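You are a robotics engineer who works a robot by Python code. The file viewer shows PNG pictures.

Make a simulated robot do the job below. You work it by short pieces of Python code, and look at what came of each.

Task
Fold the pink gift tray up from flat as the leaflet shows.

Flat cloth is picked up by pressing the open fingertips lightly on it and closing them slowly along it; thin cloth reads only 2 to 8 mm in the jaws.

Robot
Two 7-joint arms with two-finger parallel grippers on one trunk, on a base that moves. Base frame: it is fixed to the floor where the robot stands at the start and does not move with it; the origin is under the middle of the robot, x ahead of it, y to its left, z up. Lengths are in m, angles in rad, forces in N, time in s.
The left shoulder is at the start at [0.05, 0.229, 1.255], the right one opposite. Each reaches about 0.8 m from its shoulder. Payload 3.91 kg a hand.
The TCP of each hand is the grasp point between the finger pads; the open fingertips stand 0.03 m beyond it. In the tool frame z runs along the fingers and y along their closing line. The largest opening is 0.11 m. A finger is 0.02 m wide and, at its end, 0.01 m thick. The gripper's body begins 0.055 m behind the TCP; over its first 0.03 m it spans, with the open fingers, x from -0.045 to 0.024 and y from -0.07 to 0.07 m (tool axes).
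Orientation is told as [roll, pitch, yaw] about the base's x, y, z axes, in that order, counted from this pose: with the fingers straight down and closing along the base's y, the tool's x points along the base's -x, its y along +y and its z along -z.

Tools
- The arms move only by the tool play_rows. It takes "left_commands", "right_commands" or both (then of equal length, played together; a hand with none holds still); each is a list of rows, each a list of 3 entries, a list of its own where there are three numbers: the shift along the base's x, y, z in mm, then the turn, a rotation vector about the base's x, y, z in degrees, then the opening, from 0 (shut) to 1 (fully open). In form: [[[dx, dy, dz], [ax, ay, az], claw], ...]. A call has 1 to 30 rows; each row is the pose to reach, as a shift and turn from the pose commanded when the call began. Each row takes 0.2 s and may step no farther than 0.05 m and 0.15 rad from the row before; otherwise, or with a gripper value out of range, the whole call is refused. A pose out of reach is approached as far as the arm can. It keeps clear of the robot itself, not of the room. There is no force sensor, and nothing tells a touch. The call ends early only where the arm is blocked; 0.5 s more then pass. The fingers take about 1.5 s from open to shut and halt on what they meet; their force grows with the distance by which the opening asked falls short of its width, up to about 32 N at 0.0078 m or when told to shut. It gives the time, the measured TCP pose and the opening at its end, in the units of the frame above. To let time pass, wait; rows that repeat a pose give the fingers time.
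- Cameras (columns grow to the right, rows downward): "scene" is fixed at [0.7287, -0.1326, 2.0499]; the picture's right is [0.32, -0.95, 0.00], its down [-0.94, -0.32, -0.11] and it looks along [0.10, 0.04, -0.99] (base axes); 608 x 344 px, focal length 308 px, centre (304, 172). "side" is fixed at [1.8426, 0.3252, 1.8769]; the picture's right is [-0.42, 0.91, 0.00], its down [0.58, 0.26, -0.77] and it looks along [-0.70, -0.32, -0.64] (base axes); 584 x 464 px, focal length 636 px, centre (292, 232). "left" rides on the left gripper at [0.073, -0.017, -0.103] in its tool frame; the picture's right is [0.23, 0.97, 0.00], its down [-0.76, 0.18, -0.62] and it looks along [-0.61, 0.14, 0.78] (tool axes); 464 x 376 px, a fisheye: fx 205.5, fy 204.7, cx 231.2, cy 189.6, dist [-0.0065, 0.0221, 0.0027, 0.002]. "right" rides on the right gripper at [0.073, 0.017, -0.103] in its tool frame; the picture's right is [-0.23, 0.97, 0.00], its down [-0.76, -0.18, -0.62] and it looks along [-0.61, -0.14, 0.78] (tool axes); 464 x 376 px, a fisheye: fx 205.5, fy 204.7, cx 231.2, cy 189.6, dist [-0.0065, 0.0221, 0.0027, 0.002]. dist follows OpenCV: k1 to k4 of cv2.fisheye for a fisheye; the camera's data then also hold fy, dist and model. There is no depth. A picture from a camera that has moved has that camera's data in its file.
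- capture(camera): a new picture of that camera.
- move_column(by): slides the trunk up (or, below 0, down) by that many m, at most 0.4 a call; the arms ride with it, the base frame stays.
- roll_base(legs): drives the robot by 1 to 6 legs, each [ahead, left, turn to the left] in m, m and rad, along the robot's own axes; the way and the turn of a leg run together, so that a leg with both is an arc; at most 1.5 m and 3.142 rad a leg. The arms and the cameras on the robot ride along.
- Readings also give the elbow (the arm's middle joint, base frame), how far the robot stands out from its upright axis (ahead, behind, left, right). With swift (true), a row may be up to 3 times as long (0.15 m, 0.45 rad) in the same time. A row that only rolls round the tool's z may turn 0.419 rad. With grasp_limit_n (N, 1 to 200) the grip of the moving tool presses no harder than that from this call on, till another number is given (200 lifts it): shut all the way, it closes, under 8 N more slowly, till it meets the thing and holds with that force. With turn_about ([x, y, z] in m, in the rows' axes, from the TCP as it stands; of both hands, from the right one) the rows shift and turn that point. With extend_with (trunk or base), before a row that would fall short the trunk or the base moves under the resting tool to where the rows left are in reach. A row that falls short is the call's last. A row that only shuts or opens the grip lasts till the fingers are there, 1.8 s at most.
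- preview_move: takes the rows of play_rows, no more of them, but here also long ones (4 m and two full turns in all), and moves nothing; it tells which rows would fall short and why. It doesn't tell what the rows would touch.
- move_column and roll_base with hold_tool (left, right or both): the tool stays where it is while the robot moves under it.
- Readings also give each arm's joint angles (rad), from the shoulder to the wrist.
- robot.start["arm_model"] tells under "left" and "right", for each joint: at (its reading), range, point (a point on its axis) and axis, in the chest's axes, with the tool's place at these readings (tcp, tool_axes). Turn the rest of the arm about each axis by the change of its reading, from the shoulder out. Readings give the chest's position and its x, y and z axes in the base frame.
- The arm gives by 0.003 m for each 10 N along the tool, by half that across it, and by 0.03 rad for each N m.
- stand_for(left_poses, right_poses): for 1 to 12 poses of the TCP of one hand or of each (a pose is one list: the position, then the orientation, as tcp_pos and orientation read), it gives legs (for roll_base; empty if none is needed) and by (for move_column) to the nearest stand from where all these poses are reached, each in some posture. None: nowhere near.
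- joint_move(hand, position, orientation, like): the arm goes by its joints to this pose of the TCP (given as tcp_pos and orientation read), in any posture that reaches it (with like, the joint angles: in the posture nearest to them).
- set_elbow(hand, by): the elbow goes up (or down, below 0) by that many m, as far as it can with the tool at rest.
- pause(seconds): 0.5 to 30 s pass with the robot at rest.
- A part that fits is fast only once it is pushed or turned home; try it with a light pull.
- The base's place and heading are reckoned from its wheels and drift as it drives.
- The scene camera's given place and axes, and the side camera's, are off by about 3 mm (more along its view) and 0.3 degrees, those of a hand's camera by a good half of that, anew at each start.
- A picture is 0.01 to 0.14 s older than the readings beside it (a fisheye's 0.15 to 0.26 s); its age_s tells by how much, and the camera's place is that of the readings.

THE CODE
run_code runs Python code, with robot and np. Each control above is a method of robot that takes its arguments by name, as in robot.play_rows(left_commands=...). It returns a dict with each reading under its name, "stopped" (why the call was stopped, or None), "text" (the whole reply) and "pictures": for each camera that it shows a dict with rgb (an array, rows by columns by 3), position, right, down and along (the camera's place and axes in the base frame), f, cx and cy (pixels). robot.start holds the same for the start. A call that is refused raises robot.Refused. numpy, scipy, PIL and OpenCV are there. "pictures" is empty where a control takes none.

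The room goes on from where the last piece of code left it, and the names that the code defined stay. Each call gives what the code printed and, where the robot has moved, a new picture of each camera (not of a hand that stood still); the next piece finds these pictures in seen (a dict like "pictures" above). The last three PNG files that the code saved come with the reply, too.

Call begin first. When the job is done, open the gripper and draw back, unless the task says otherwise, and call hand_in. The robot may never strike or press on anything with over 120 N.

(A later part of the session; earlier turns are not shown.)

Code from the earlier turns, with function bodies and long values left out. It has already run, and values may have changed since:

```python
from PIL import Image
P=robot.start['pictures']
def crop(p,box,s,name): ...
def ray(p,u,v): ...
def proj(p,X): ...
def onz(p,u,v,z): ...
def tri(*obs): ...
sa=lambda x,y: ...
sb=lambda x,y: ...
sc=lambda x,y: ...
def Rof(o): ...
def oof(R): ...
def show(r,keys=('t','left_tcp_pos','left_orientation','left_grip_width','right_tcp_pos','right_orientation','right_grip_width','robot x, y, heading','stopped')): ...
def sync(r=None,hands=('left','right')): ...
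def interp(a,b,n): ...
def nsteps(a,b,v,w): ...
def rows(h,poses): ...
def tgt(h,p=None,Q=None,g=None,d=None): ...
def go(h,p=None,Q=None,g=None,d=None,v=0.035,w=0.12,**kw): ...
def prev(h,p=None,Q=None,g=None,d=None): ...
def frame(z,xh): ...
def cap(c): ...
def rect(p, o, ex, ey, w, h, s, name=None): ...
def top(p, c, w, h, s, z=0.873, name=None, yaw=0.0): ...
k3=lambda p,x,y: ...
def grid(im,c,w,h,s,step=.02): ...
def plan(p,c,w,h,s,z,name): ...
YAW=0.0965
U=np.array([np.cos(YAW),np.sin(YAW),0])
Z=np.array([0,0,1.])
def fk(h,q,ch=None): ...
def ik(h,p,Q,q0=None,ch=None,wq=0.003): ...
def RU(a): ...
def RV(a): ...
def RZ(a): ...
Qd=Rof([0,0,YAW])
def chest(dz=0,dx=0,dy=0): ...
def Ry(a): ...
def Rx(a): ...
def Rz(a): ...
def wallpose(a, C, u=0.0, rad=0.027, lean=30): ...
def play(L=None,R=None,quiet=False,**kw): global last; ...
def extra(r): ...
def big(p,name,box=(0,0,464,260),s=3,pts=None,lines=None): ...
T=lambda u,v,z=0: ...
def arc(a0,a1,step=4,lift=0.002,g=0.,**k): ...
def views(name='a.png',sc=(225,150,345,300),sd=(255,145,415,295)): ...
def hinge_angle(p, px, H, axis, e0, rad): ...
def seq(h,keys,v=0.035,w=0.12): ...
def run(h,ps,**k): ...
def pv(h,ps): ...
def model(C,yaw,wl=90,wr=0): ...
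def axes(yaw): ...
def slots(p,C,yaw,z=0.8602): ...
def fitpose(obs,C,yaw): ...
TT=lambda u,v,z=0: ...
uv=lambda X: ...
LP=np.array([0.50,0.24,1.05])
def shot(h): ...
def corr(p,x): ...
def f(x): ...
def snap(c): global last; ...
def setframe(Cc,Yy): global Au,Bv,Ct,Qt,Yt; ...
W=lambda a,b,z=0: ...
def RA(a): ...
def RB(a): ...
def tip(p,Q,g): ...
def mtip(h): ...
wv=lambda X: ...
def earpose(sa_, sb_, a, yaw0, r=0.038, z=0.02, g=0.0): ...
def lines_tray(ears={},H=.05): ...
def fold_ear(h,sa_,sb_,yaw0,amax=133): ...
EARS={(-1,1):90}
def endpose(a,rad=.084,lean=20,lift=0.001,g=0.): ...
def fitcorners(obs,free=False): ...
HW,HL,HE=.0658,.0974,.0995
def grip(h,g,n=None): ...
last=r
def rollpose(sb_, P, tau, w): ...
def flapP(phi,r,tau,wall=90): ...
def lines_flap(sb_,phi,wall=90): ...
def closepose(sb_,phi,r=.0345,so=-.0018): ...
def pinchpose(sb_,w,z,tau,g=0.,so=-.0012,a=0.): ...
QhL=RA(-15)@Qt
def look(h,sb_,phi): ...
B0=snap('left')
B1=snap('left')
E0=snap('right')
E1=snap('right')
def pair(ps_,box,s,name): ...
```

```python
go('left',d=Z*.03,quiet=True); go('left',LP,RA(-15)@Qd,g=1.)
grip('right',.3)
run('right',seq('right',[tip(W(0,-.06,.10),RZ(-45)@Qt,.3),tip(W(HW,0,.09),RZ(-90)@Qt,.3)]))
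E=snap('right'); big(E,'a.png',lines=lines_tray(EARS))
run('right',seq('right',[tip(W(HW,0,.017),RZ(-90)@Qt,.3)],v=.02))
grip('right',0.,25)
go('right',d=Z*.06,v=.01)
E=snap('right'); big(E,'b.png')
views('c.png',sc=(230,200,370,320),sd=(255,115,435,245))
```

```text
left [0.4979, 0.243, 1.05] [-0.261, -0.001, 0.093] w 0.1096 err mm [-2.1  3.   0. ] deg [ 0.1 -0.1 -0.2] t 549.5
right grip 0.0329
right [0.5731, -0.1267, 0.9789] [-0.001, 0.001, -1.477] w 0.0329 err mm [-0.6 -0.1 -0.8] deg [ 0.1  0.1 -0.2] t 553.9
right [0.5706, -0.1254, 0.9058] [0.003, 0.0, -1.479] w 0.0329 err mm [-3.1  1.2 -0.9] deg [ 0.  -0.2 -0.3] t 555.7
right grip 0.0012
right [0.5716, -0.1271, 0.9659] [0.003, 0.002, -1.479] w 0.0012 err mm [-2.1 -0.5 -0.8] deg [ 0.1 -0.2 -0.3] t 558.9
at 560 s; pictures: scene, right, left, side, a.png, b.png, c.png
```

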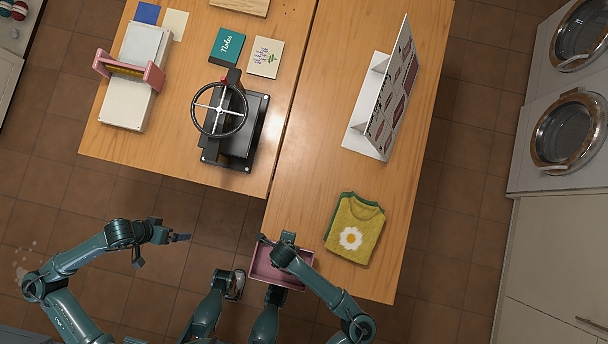

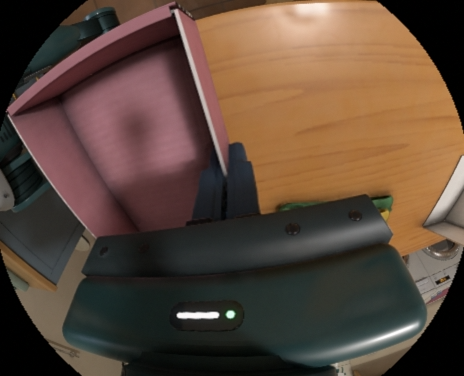

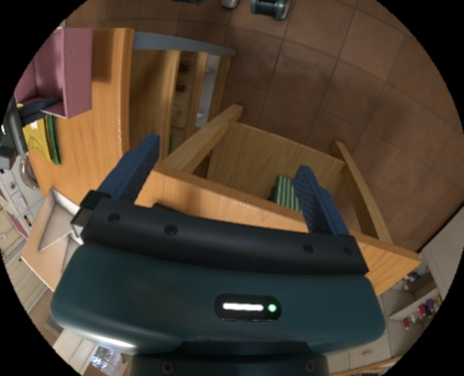

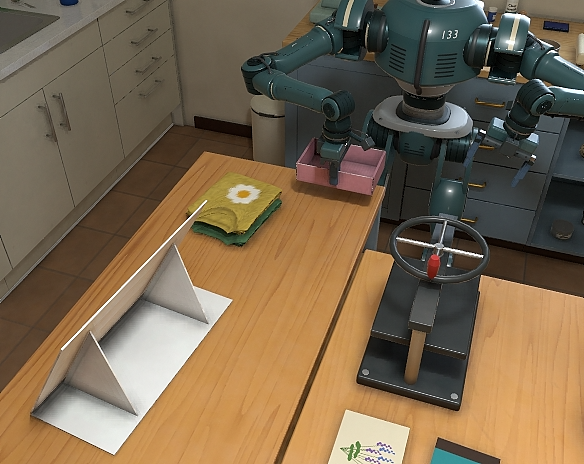

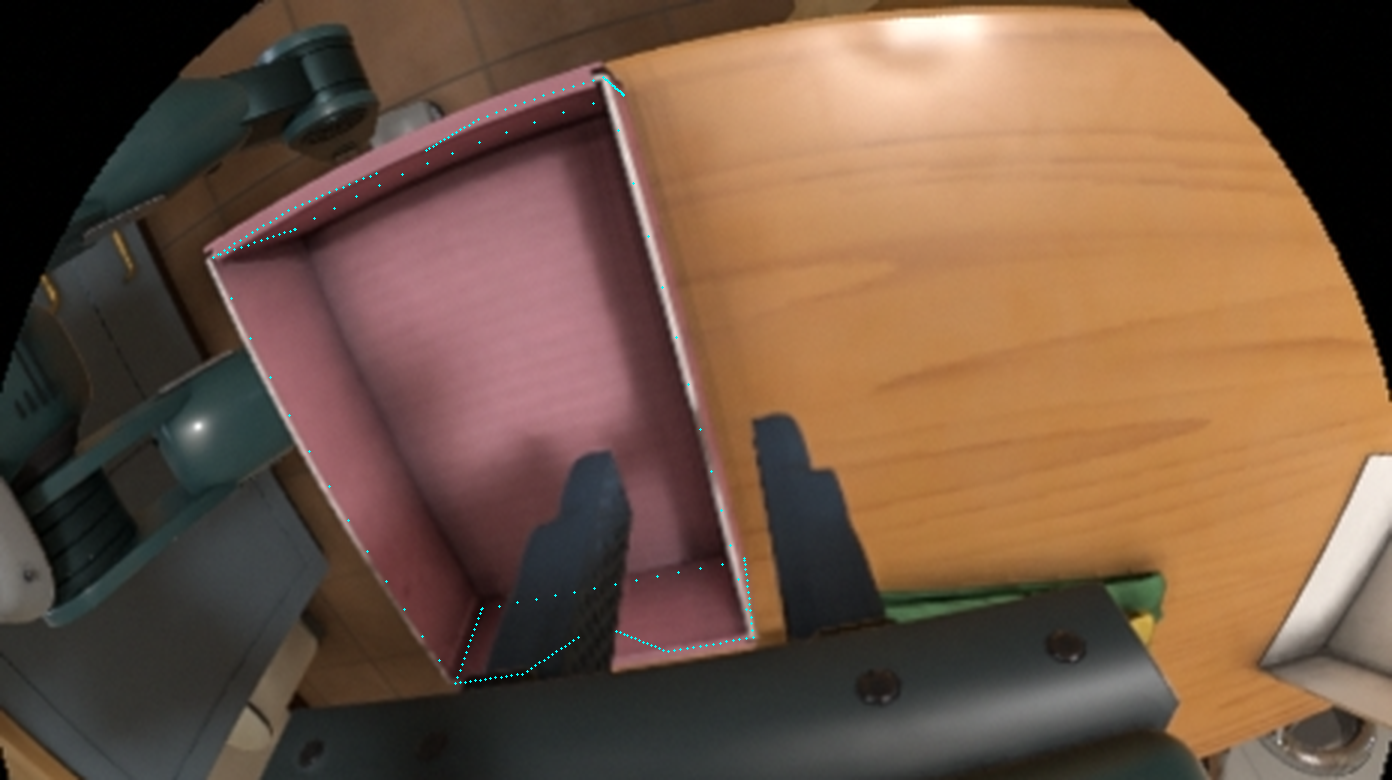

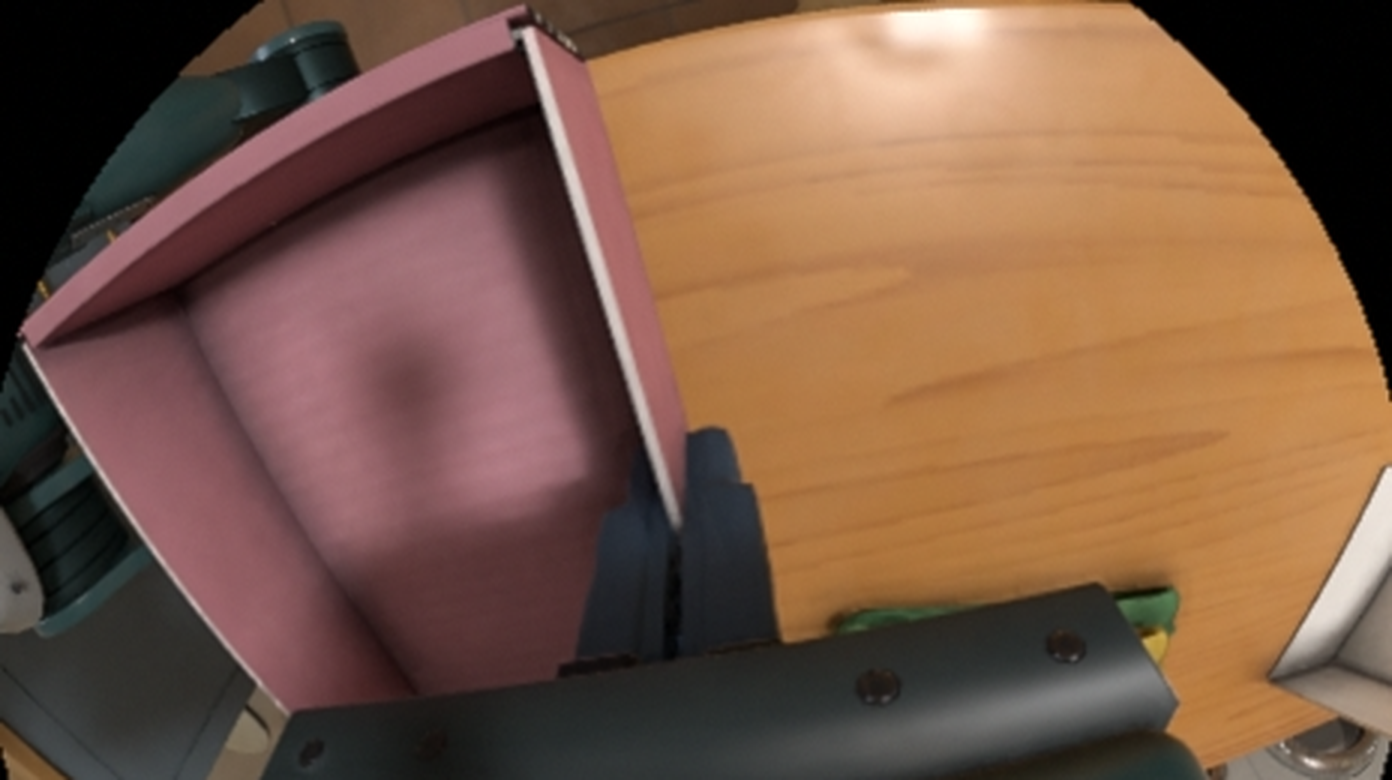

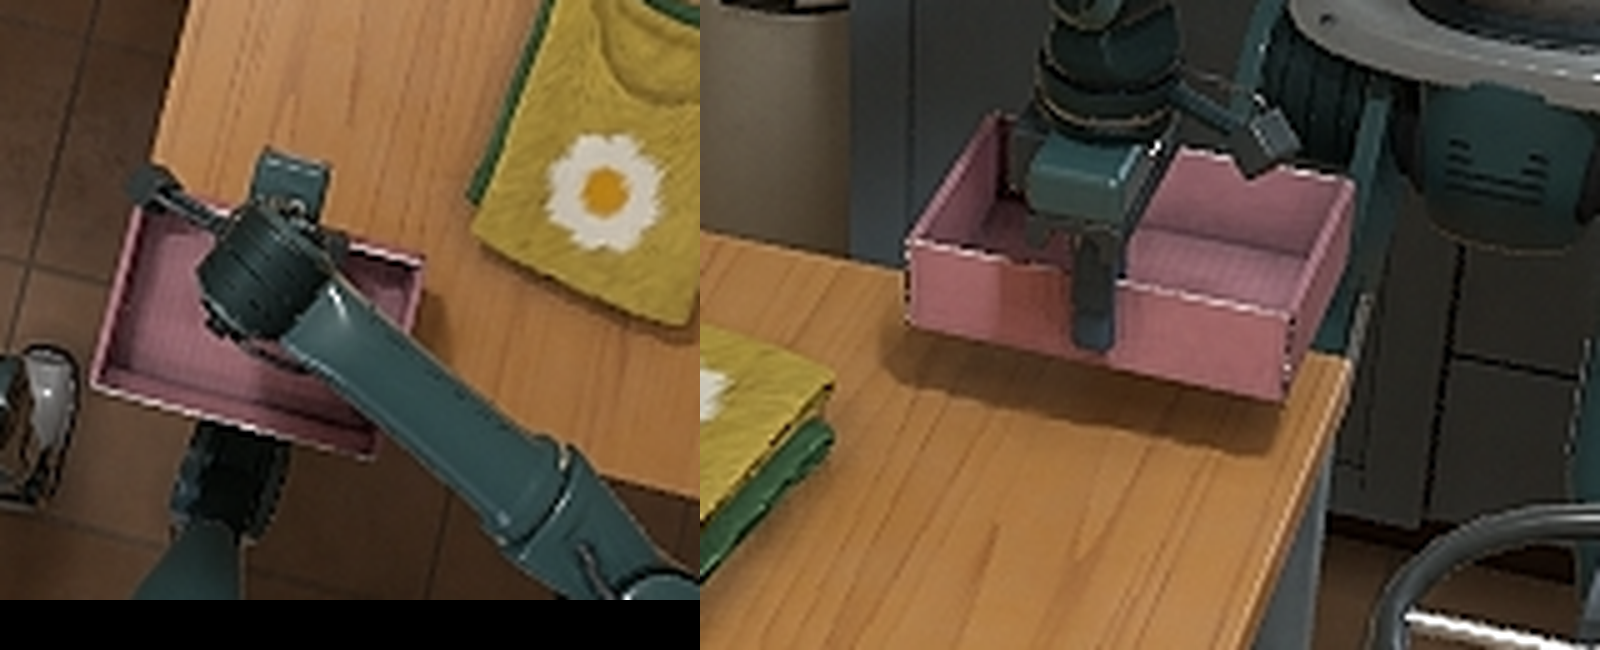

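```python
Cs=Ct.copy(); Cf=TT(-.005,-.02); ps=[]
for t in np.linspace(0,1,22)[1:]:
    y=YAW+np.pi/2*t; c=Cs+(Cf-Cs)*t
    ps.append([c+axes(y)[0]*HW+Z*.107,Rof([0,0,y-np.pi/2]),0.])
pv('right',ps); run('right',ps)
go('right',d=-Z*.0595,v=.01)
grip('right',.3)
go('right',d=Z*.07,v=.025)
setframe(Cf,YAW)   # Au = left, Bv = toward the robot
go('right',Cf+Z*.14+U*.0,Qd,g=1.)
E=snap('right'); big(E,'a.png',lines=lines_tray(EARS))
views('c.png',sc=(235,170,395,300),sd=(255,155,415,285))
```

```text
every row is in reach
right [0.6125, -0.0513, 0.9648] [0.004, 0.0, 0.094] w 0.0012 err mm [-1.3  0.3 -1.9] deg [ 0.2  0.  -0.1] t 564.1
right [0.614, -0.0511, 0.905] [0.002, 0.0, 0.094] w 0.0012 err mm [ 0.2  0.5 -2.2] deg [ 0.1  0.  -0.1] t 565.6
right grip 0.0332
right [0.6144, -0.0523, 0.975] [0.002, -0.003, 0.095] w 0.0332 err mm [ 0.6 -0.7 -2.2] deg [ 0.1 -0.2 -0.1] t 567.7
right [0.6189, -0.1162, 1.0001] [0.004, -0.005, 0.095] w 0.11 err mm [-1.3  0.9  0.4] deg [ 0.3 -0.3 -0.1] t 568.8
at 569 s; pictures: scene, right, side, a.png, c.png
```

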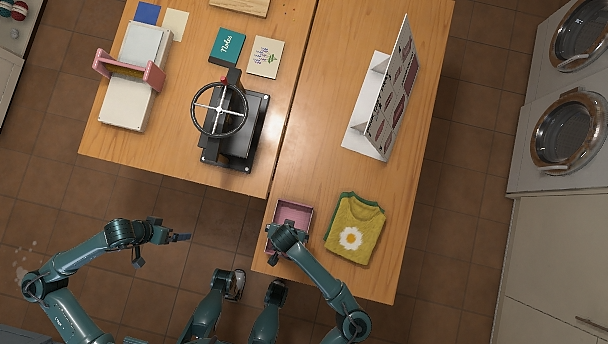

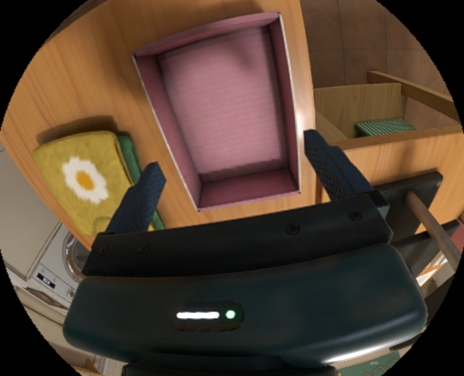

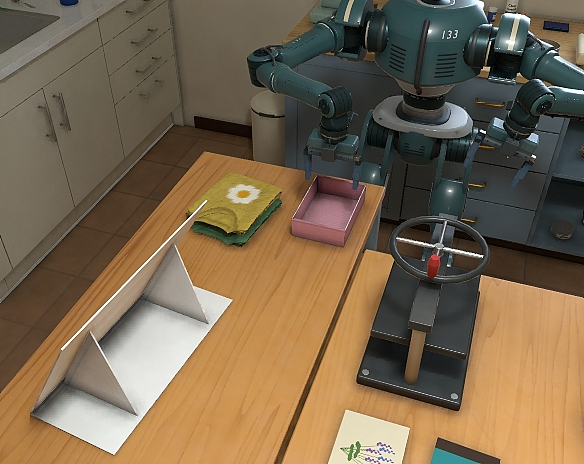

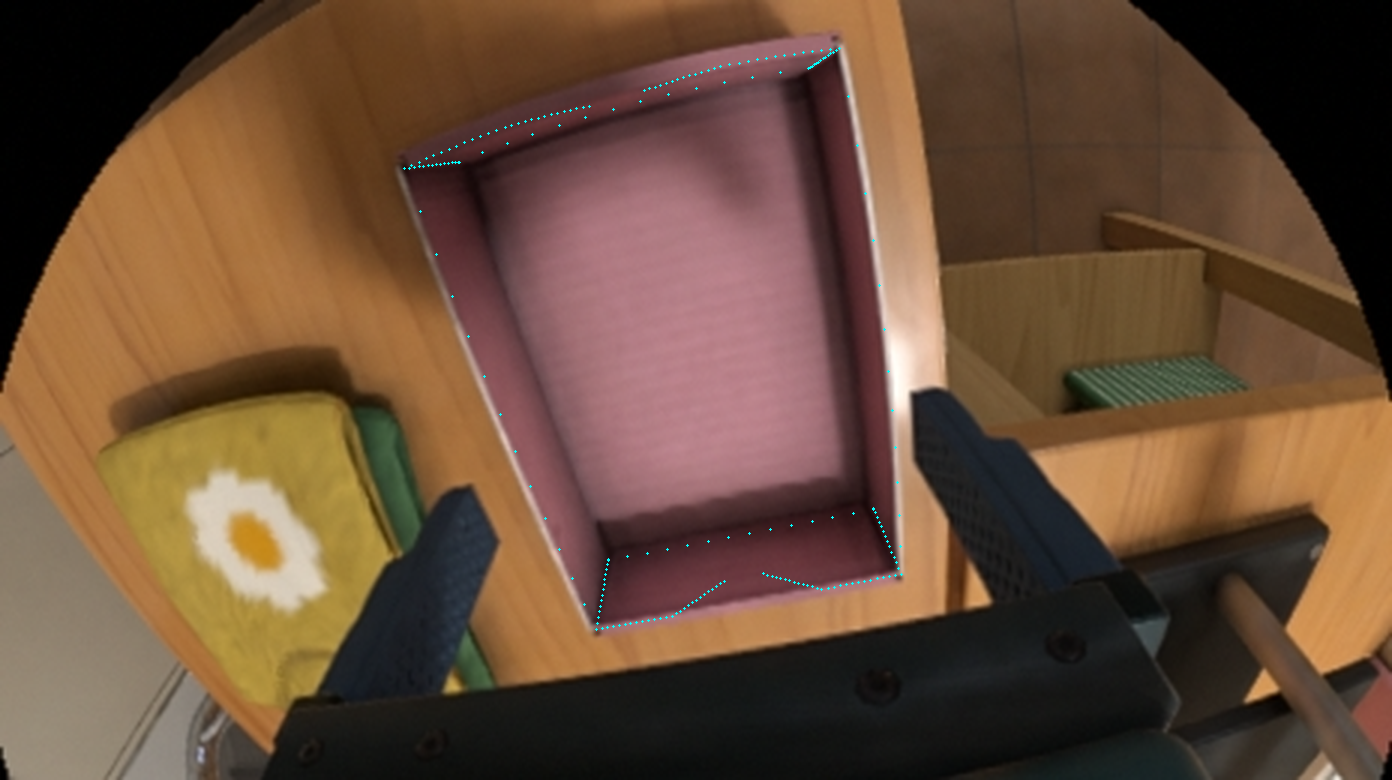

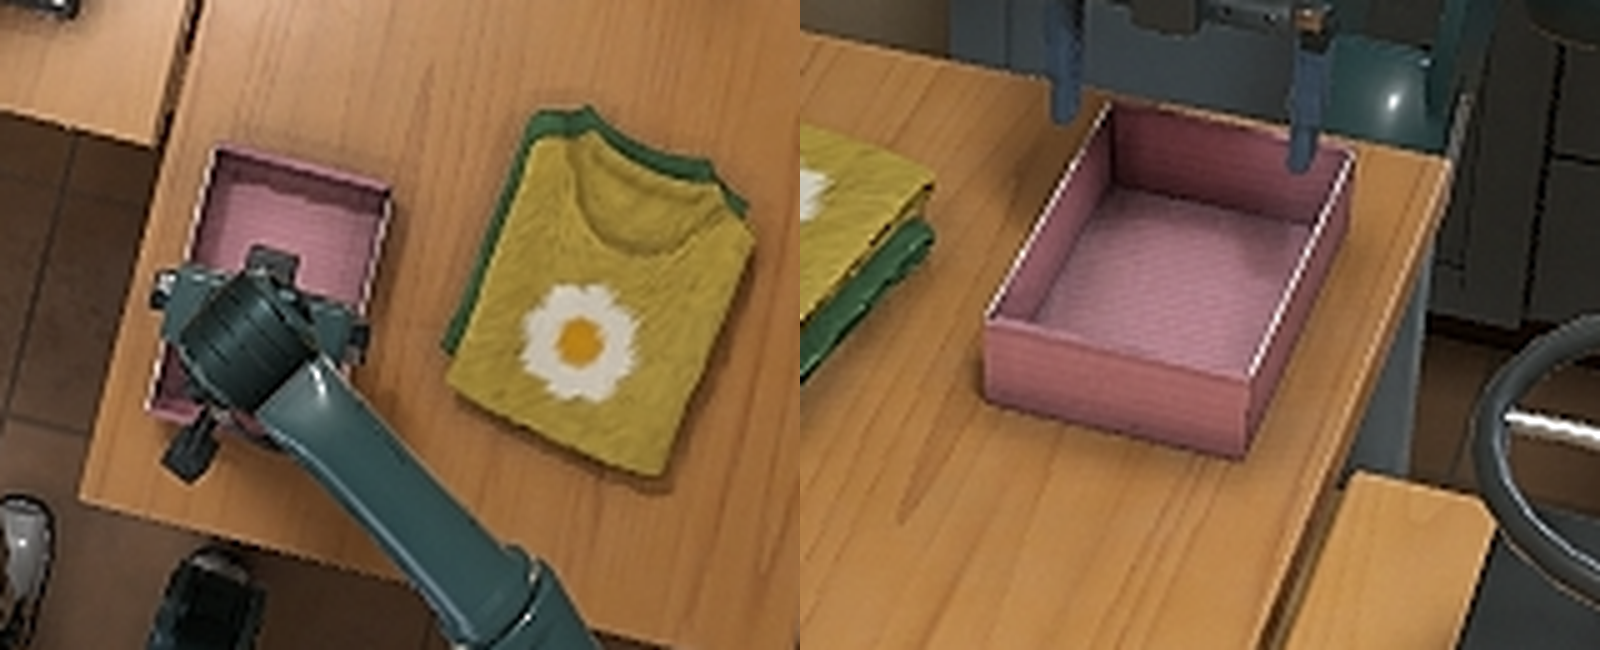

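```python
grip('right',0.,32)
for sb_ in (-1,1):
    run('right',seq('right',[tip(W(0,sb_*.0965,.072),Qd,0.)]),quiet=True)
    for z in (.060,.056,.053,.0515):
        run('right',[tip(W(0,sb_*.0965,z),Qd,0.)]*2,quiet=True); print(sb_,z,wv(mtip('right')))
    run('right',seq('right',[tip(W(0,sb_*.0965,.08),Qd,0.)],v=.015),quiet=True)
go('right',Cf+Z*.13-U*.06,Qd,g=1.); grip('right',1.)
E=snap('right'); big(E,'a.png',box=(110,40,340,240),s=5)
go('right',[0.42,-0.40,1.06],Qd)
go('left',[0.45,0.28,1.06],Qd,g=1.)
robot.pause(seconds=5)
views('c.png',sc=(235,170,395,300),sd=(255,155,415,285))
S1=cap('scene'); pair([P['scene'],S1],(180,20,460,310),3,'b.png')
```

```text
right grip 0.0001
-1 0.06 [  2.2 -96.1  60.2]
-1 0.056 [  2.1 -96.5  56.2]
-1 0.053 [  1.4 -96.2  54.5]
-1 0.0515 [  1.2 -95.3  54.5]
1 0.06 [ 0.9 99.8 59.2]
1 0.056 [ 0.4 99.2 54.8]
1 0.053 [-0.  97.5 54.7]
1 0.0515 [ 0.  97.4 54.6]
right [0.5585, -0.1215, 0.9886] [0.002, 0.003, 0.091] w 0.0525 err mm [-1.9  1.4 -1.1] deg [ 0.1  0.2 -0.3] t 581.0
right grip 0.1099
right [0.4194, -0.3956, 1.0608] [0.003, 0.0, 0.091] w 0.1099 err mm [-0.6  4.4  0.8] deg [ 0.2  0.  -0.3] t 585.0
left [0.4514, 0.2787, 1.0587] [0.003, 0.003, 0.096] w 0.1096 err mm [ 1.4 -1.3 -1.3] deg [ 0.2  0.2 -0. ] t 586.0
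at 591 s; pictures: scene, right, left, side, a.png, c.png, b.png
```

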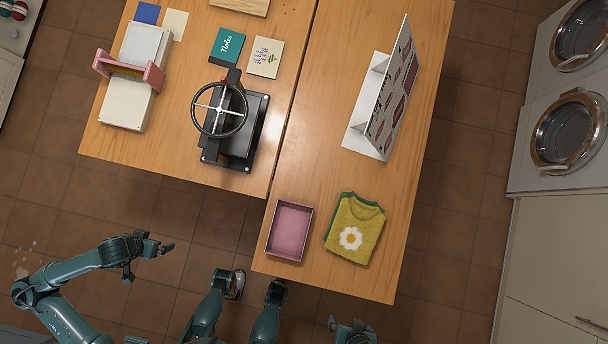

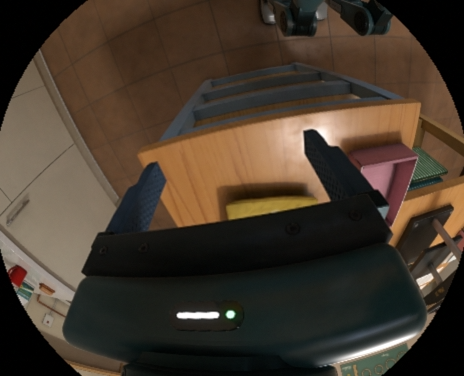

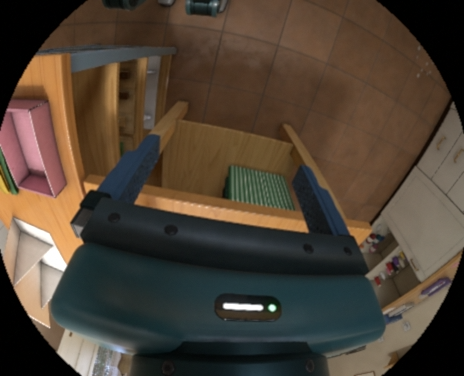

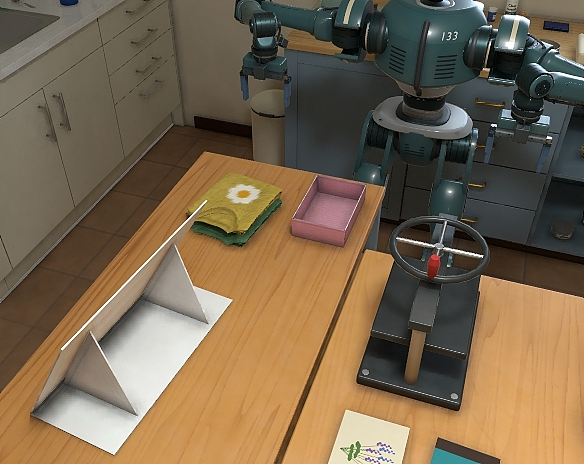

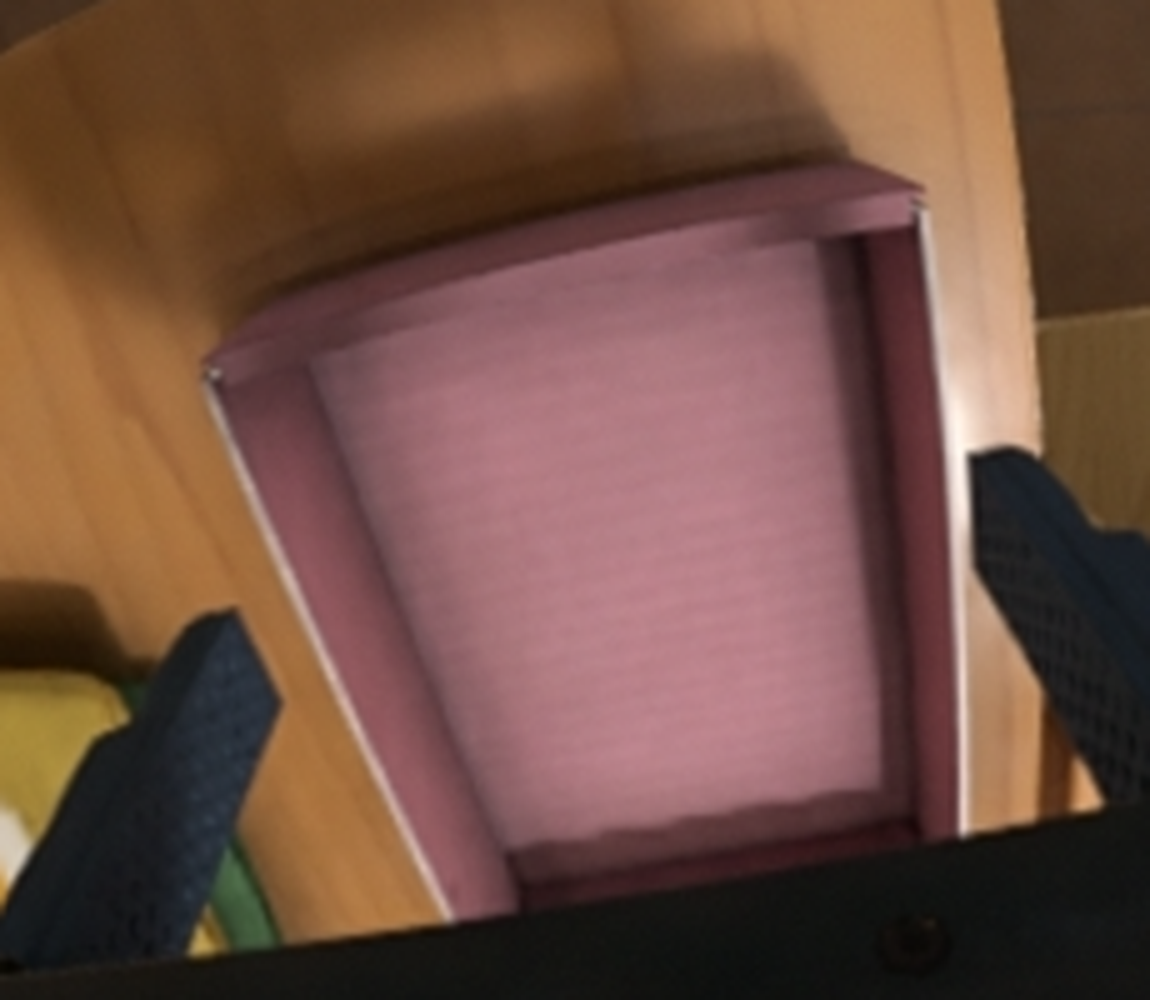

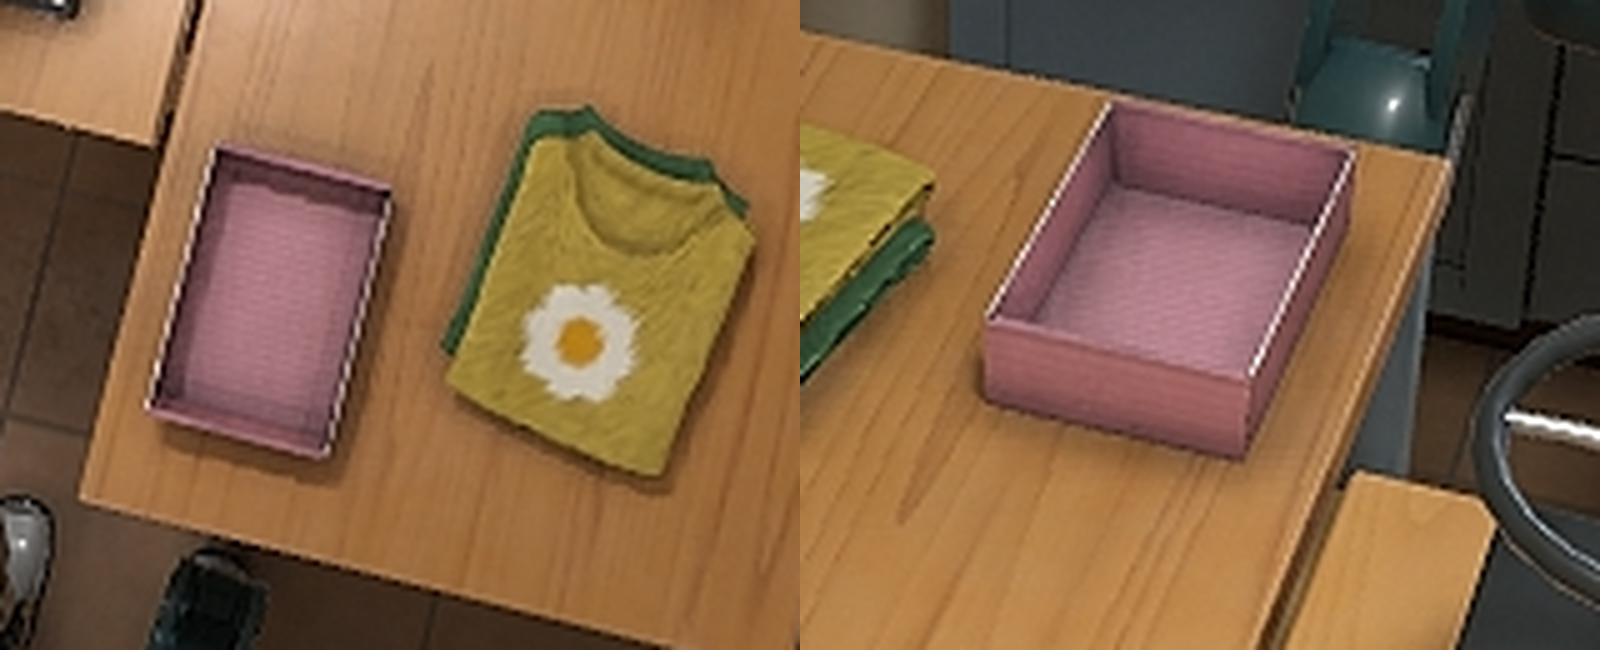

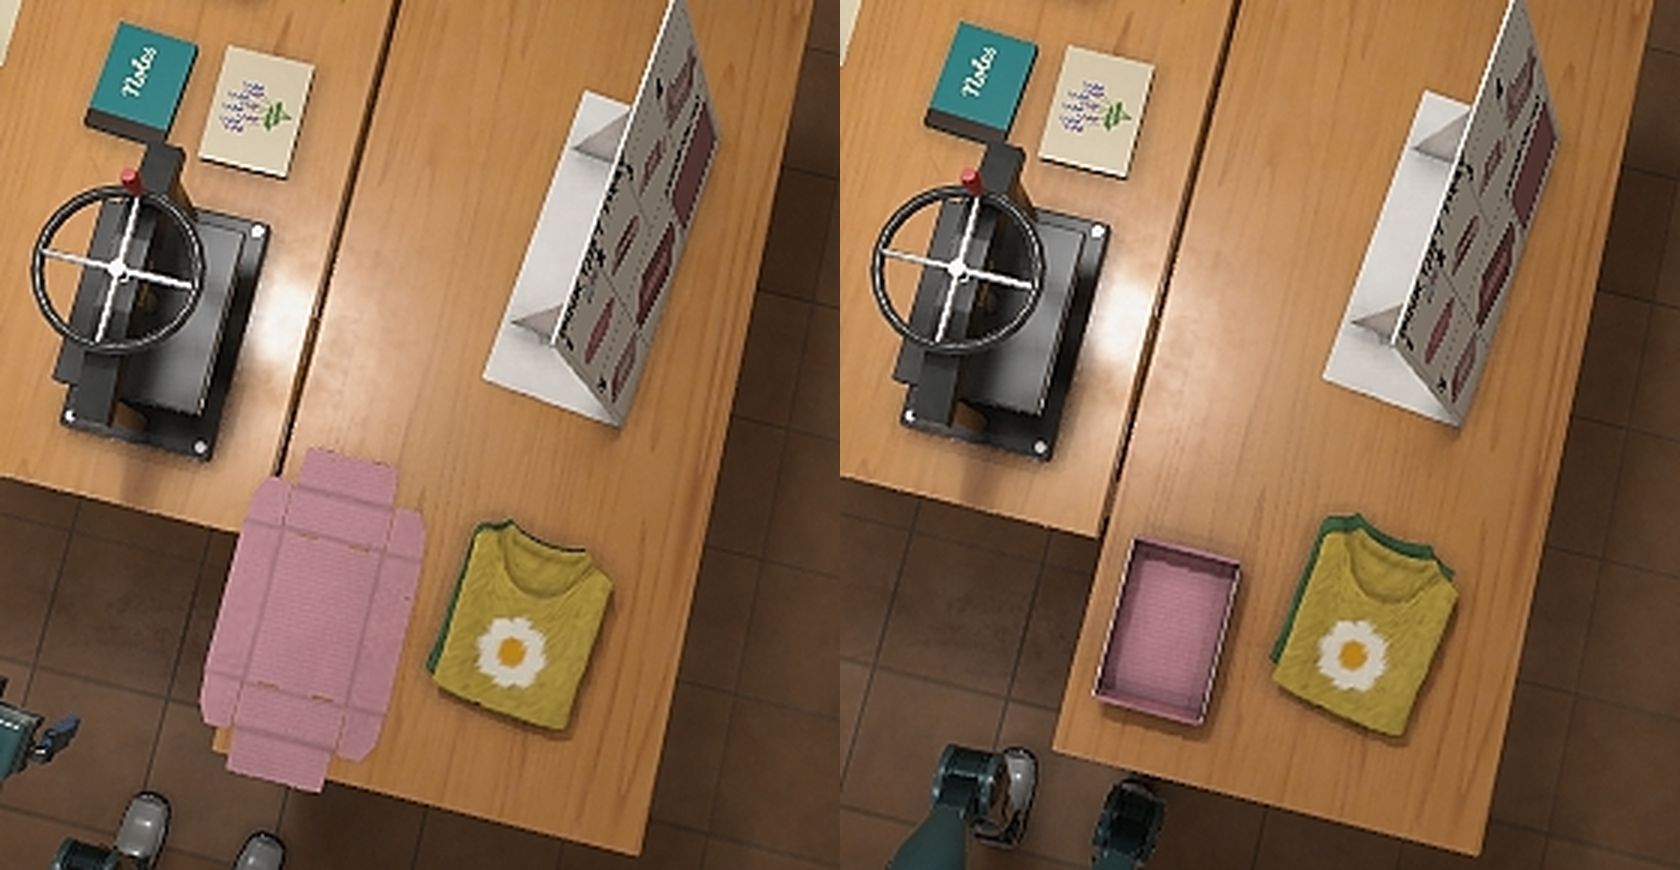

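```python
from PIL import Image
for c in ["scene","side"]:
    r = robot.capture(camera=c)
    im = Image.fromarray(r["pictures"][c]["rgb"])
    im = im.resize((im.width*2, im.height*2), Image.LANCZOS)
    im.save(f"final_{c}.png")
print(r["text"][:1500])
```

```text
taken
at 591 s; pictures: final_scene.png, final_side.png
```

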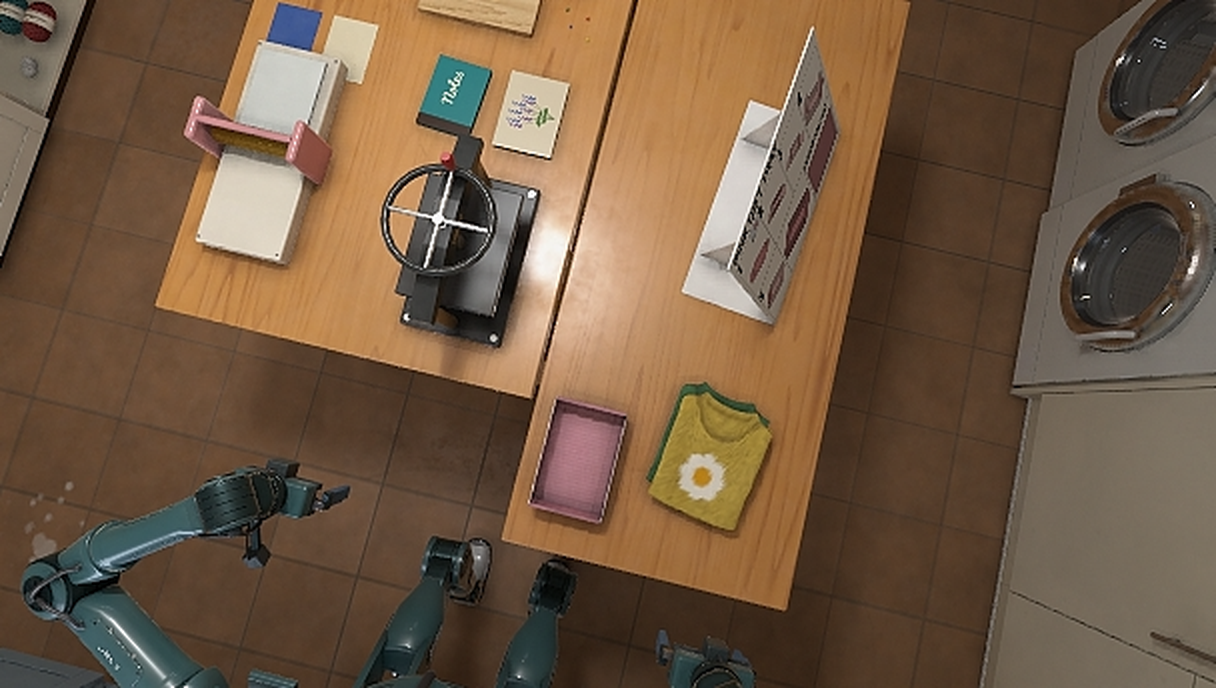

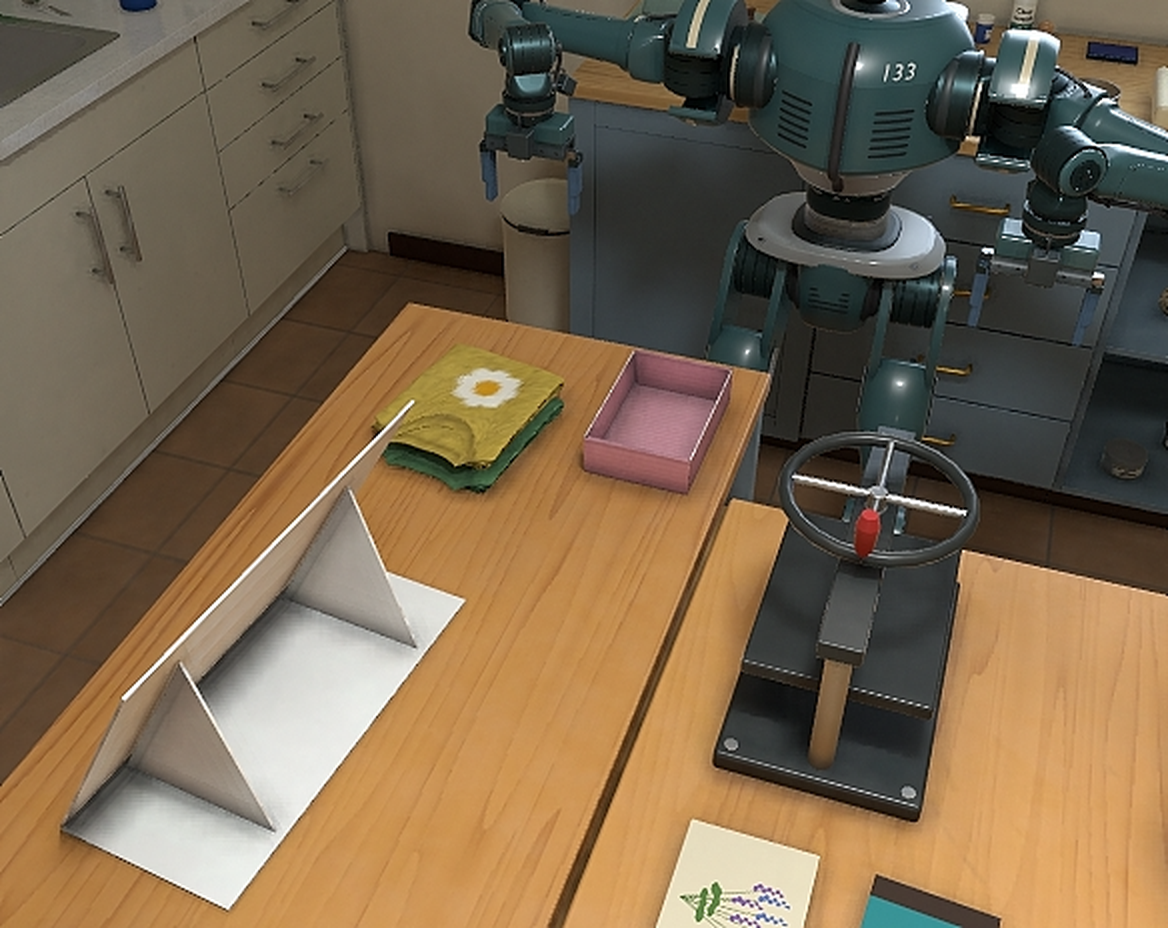

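Request:
hand_in()

```text
Handed in.
```

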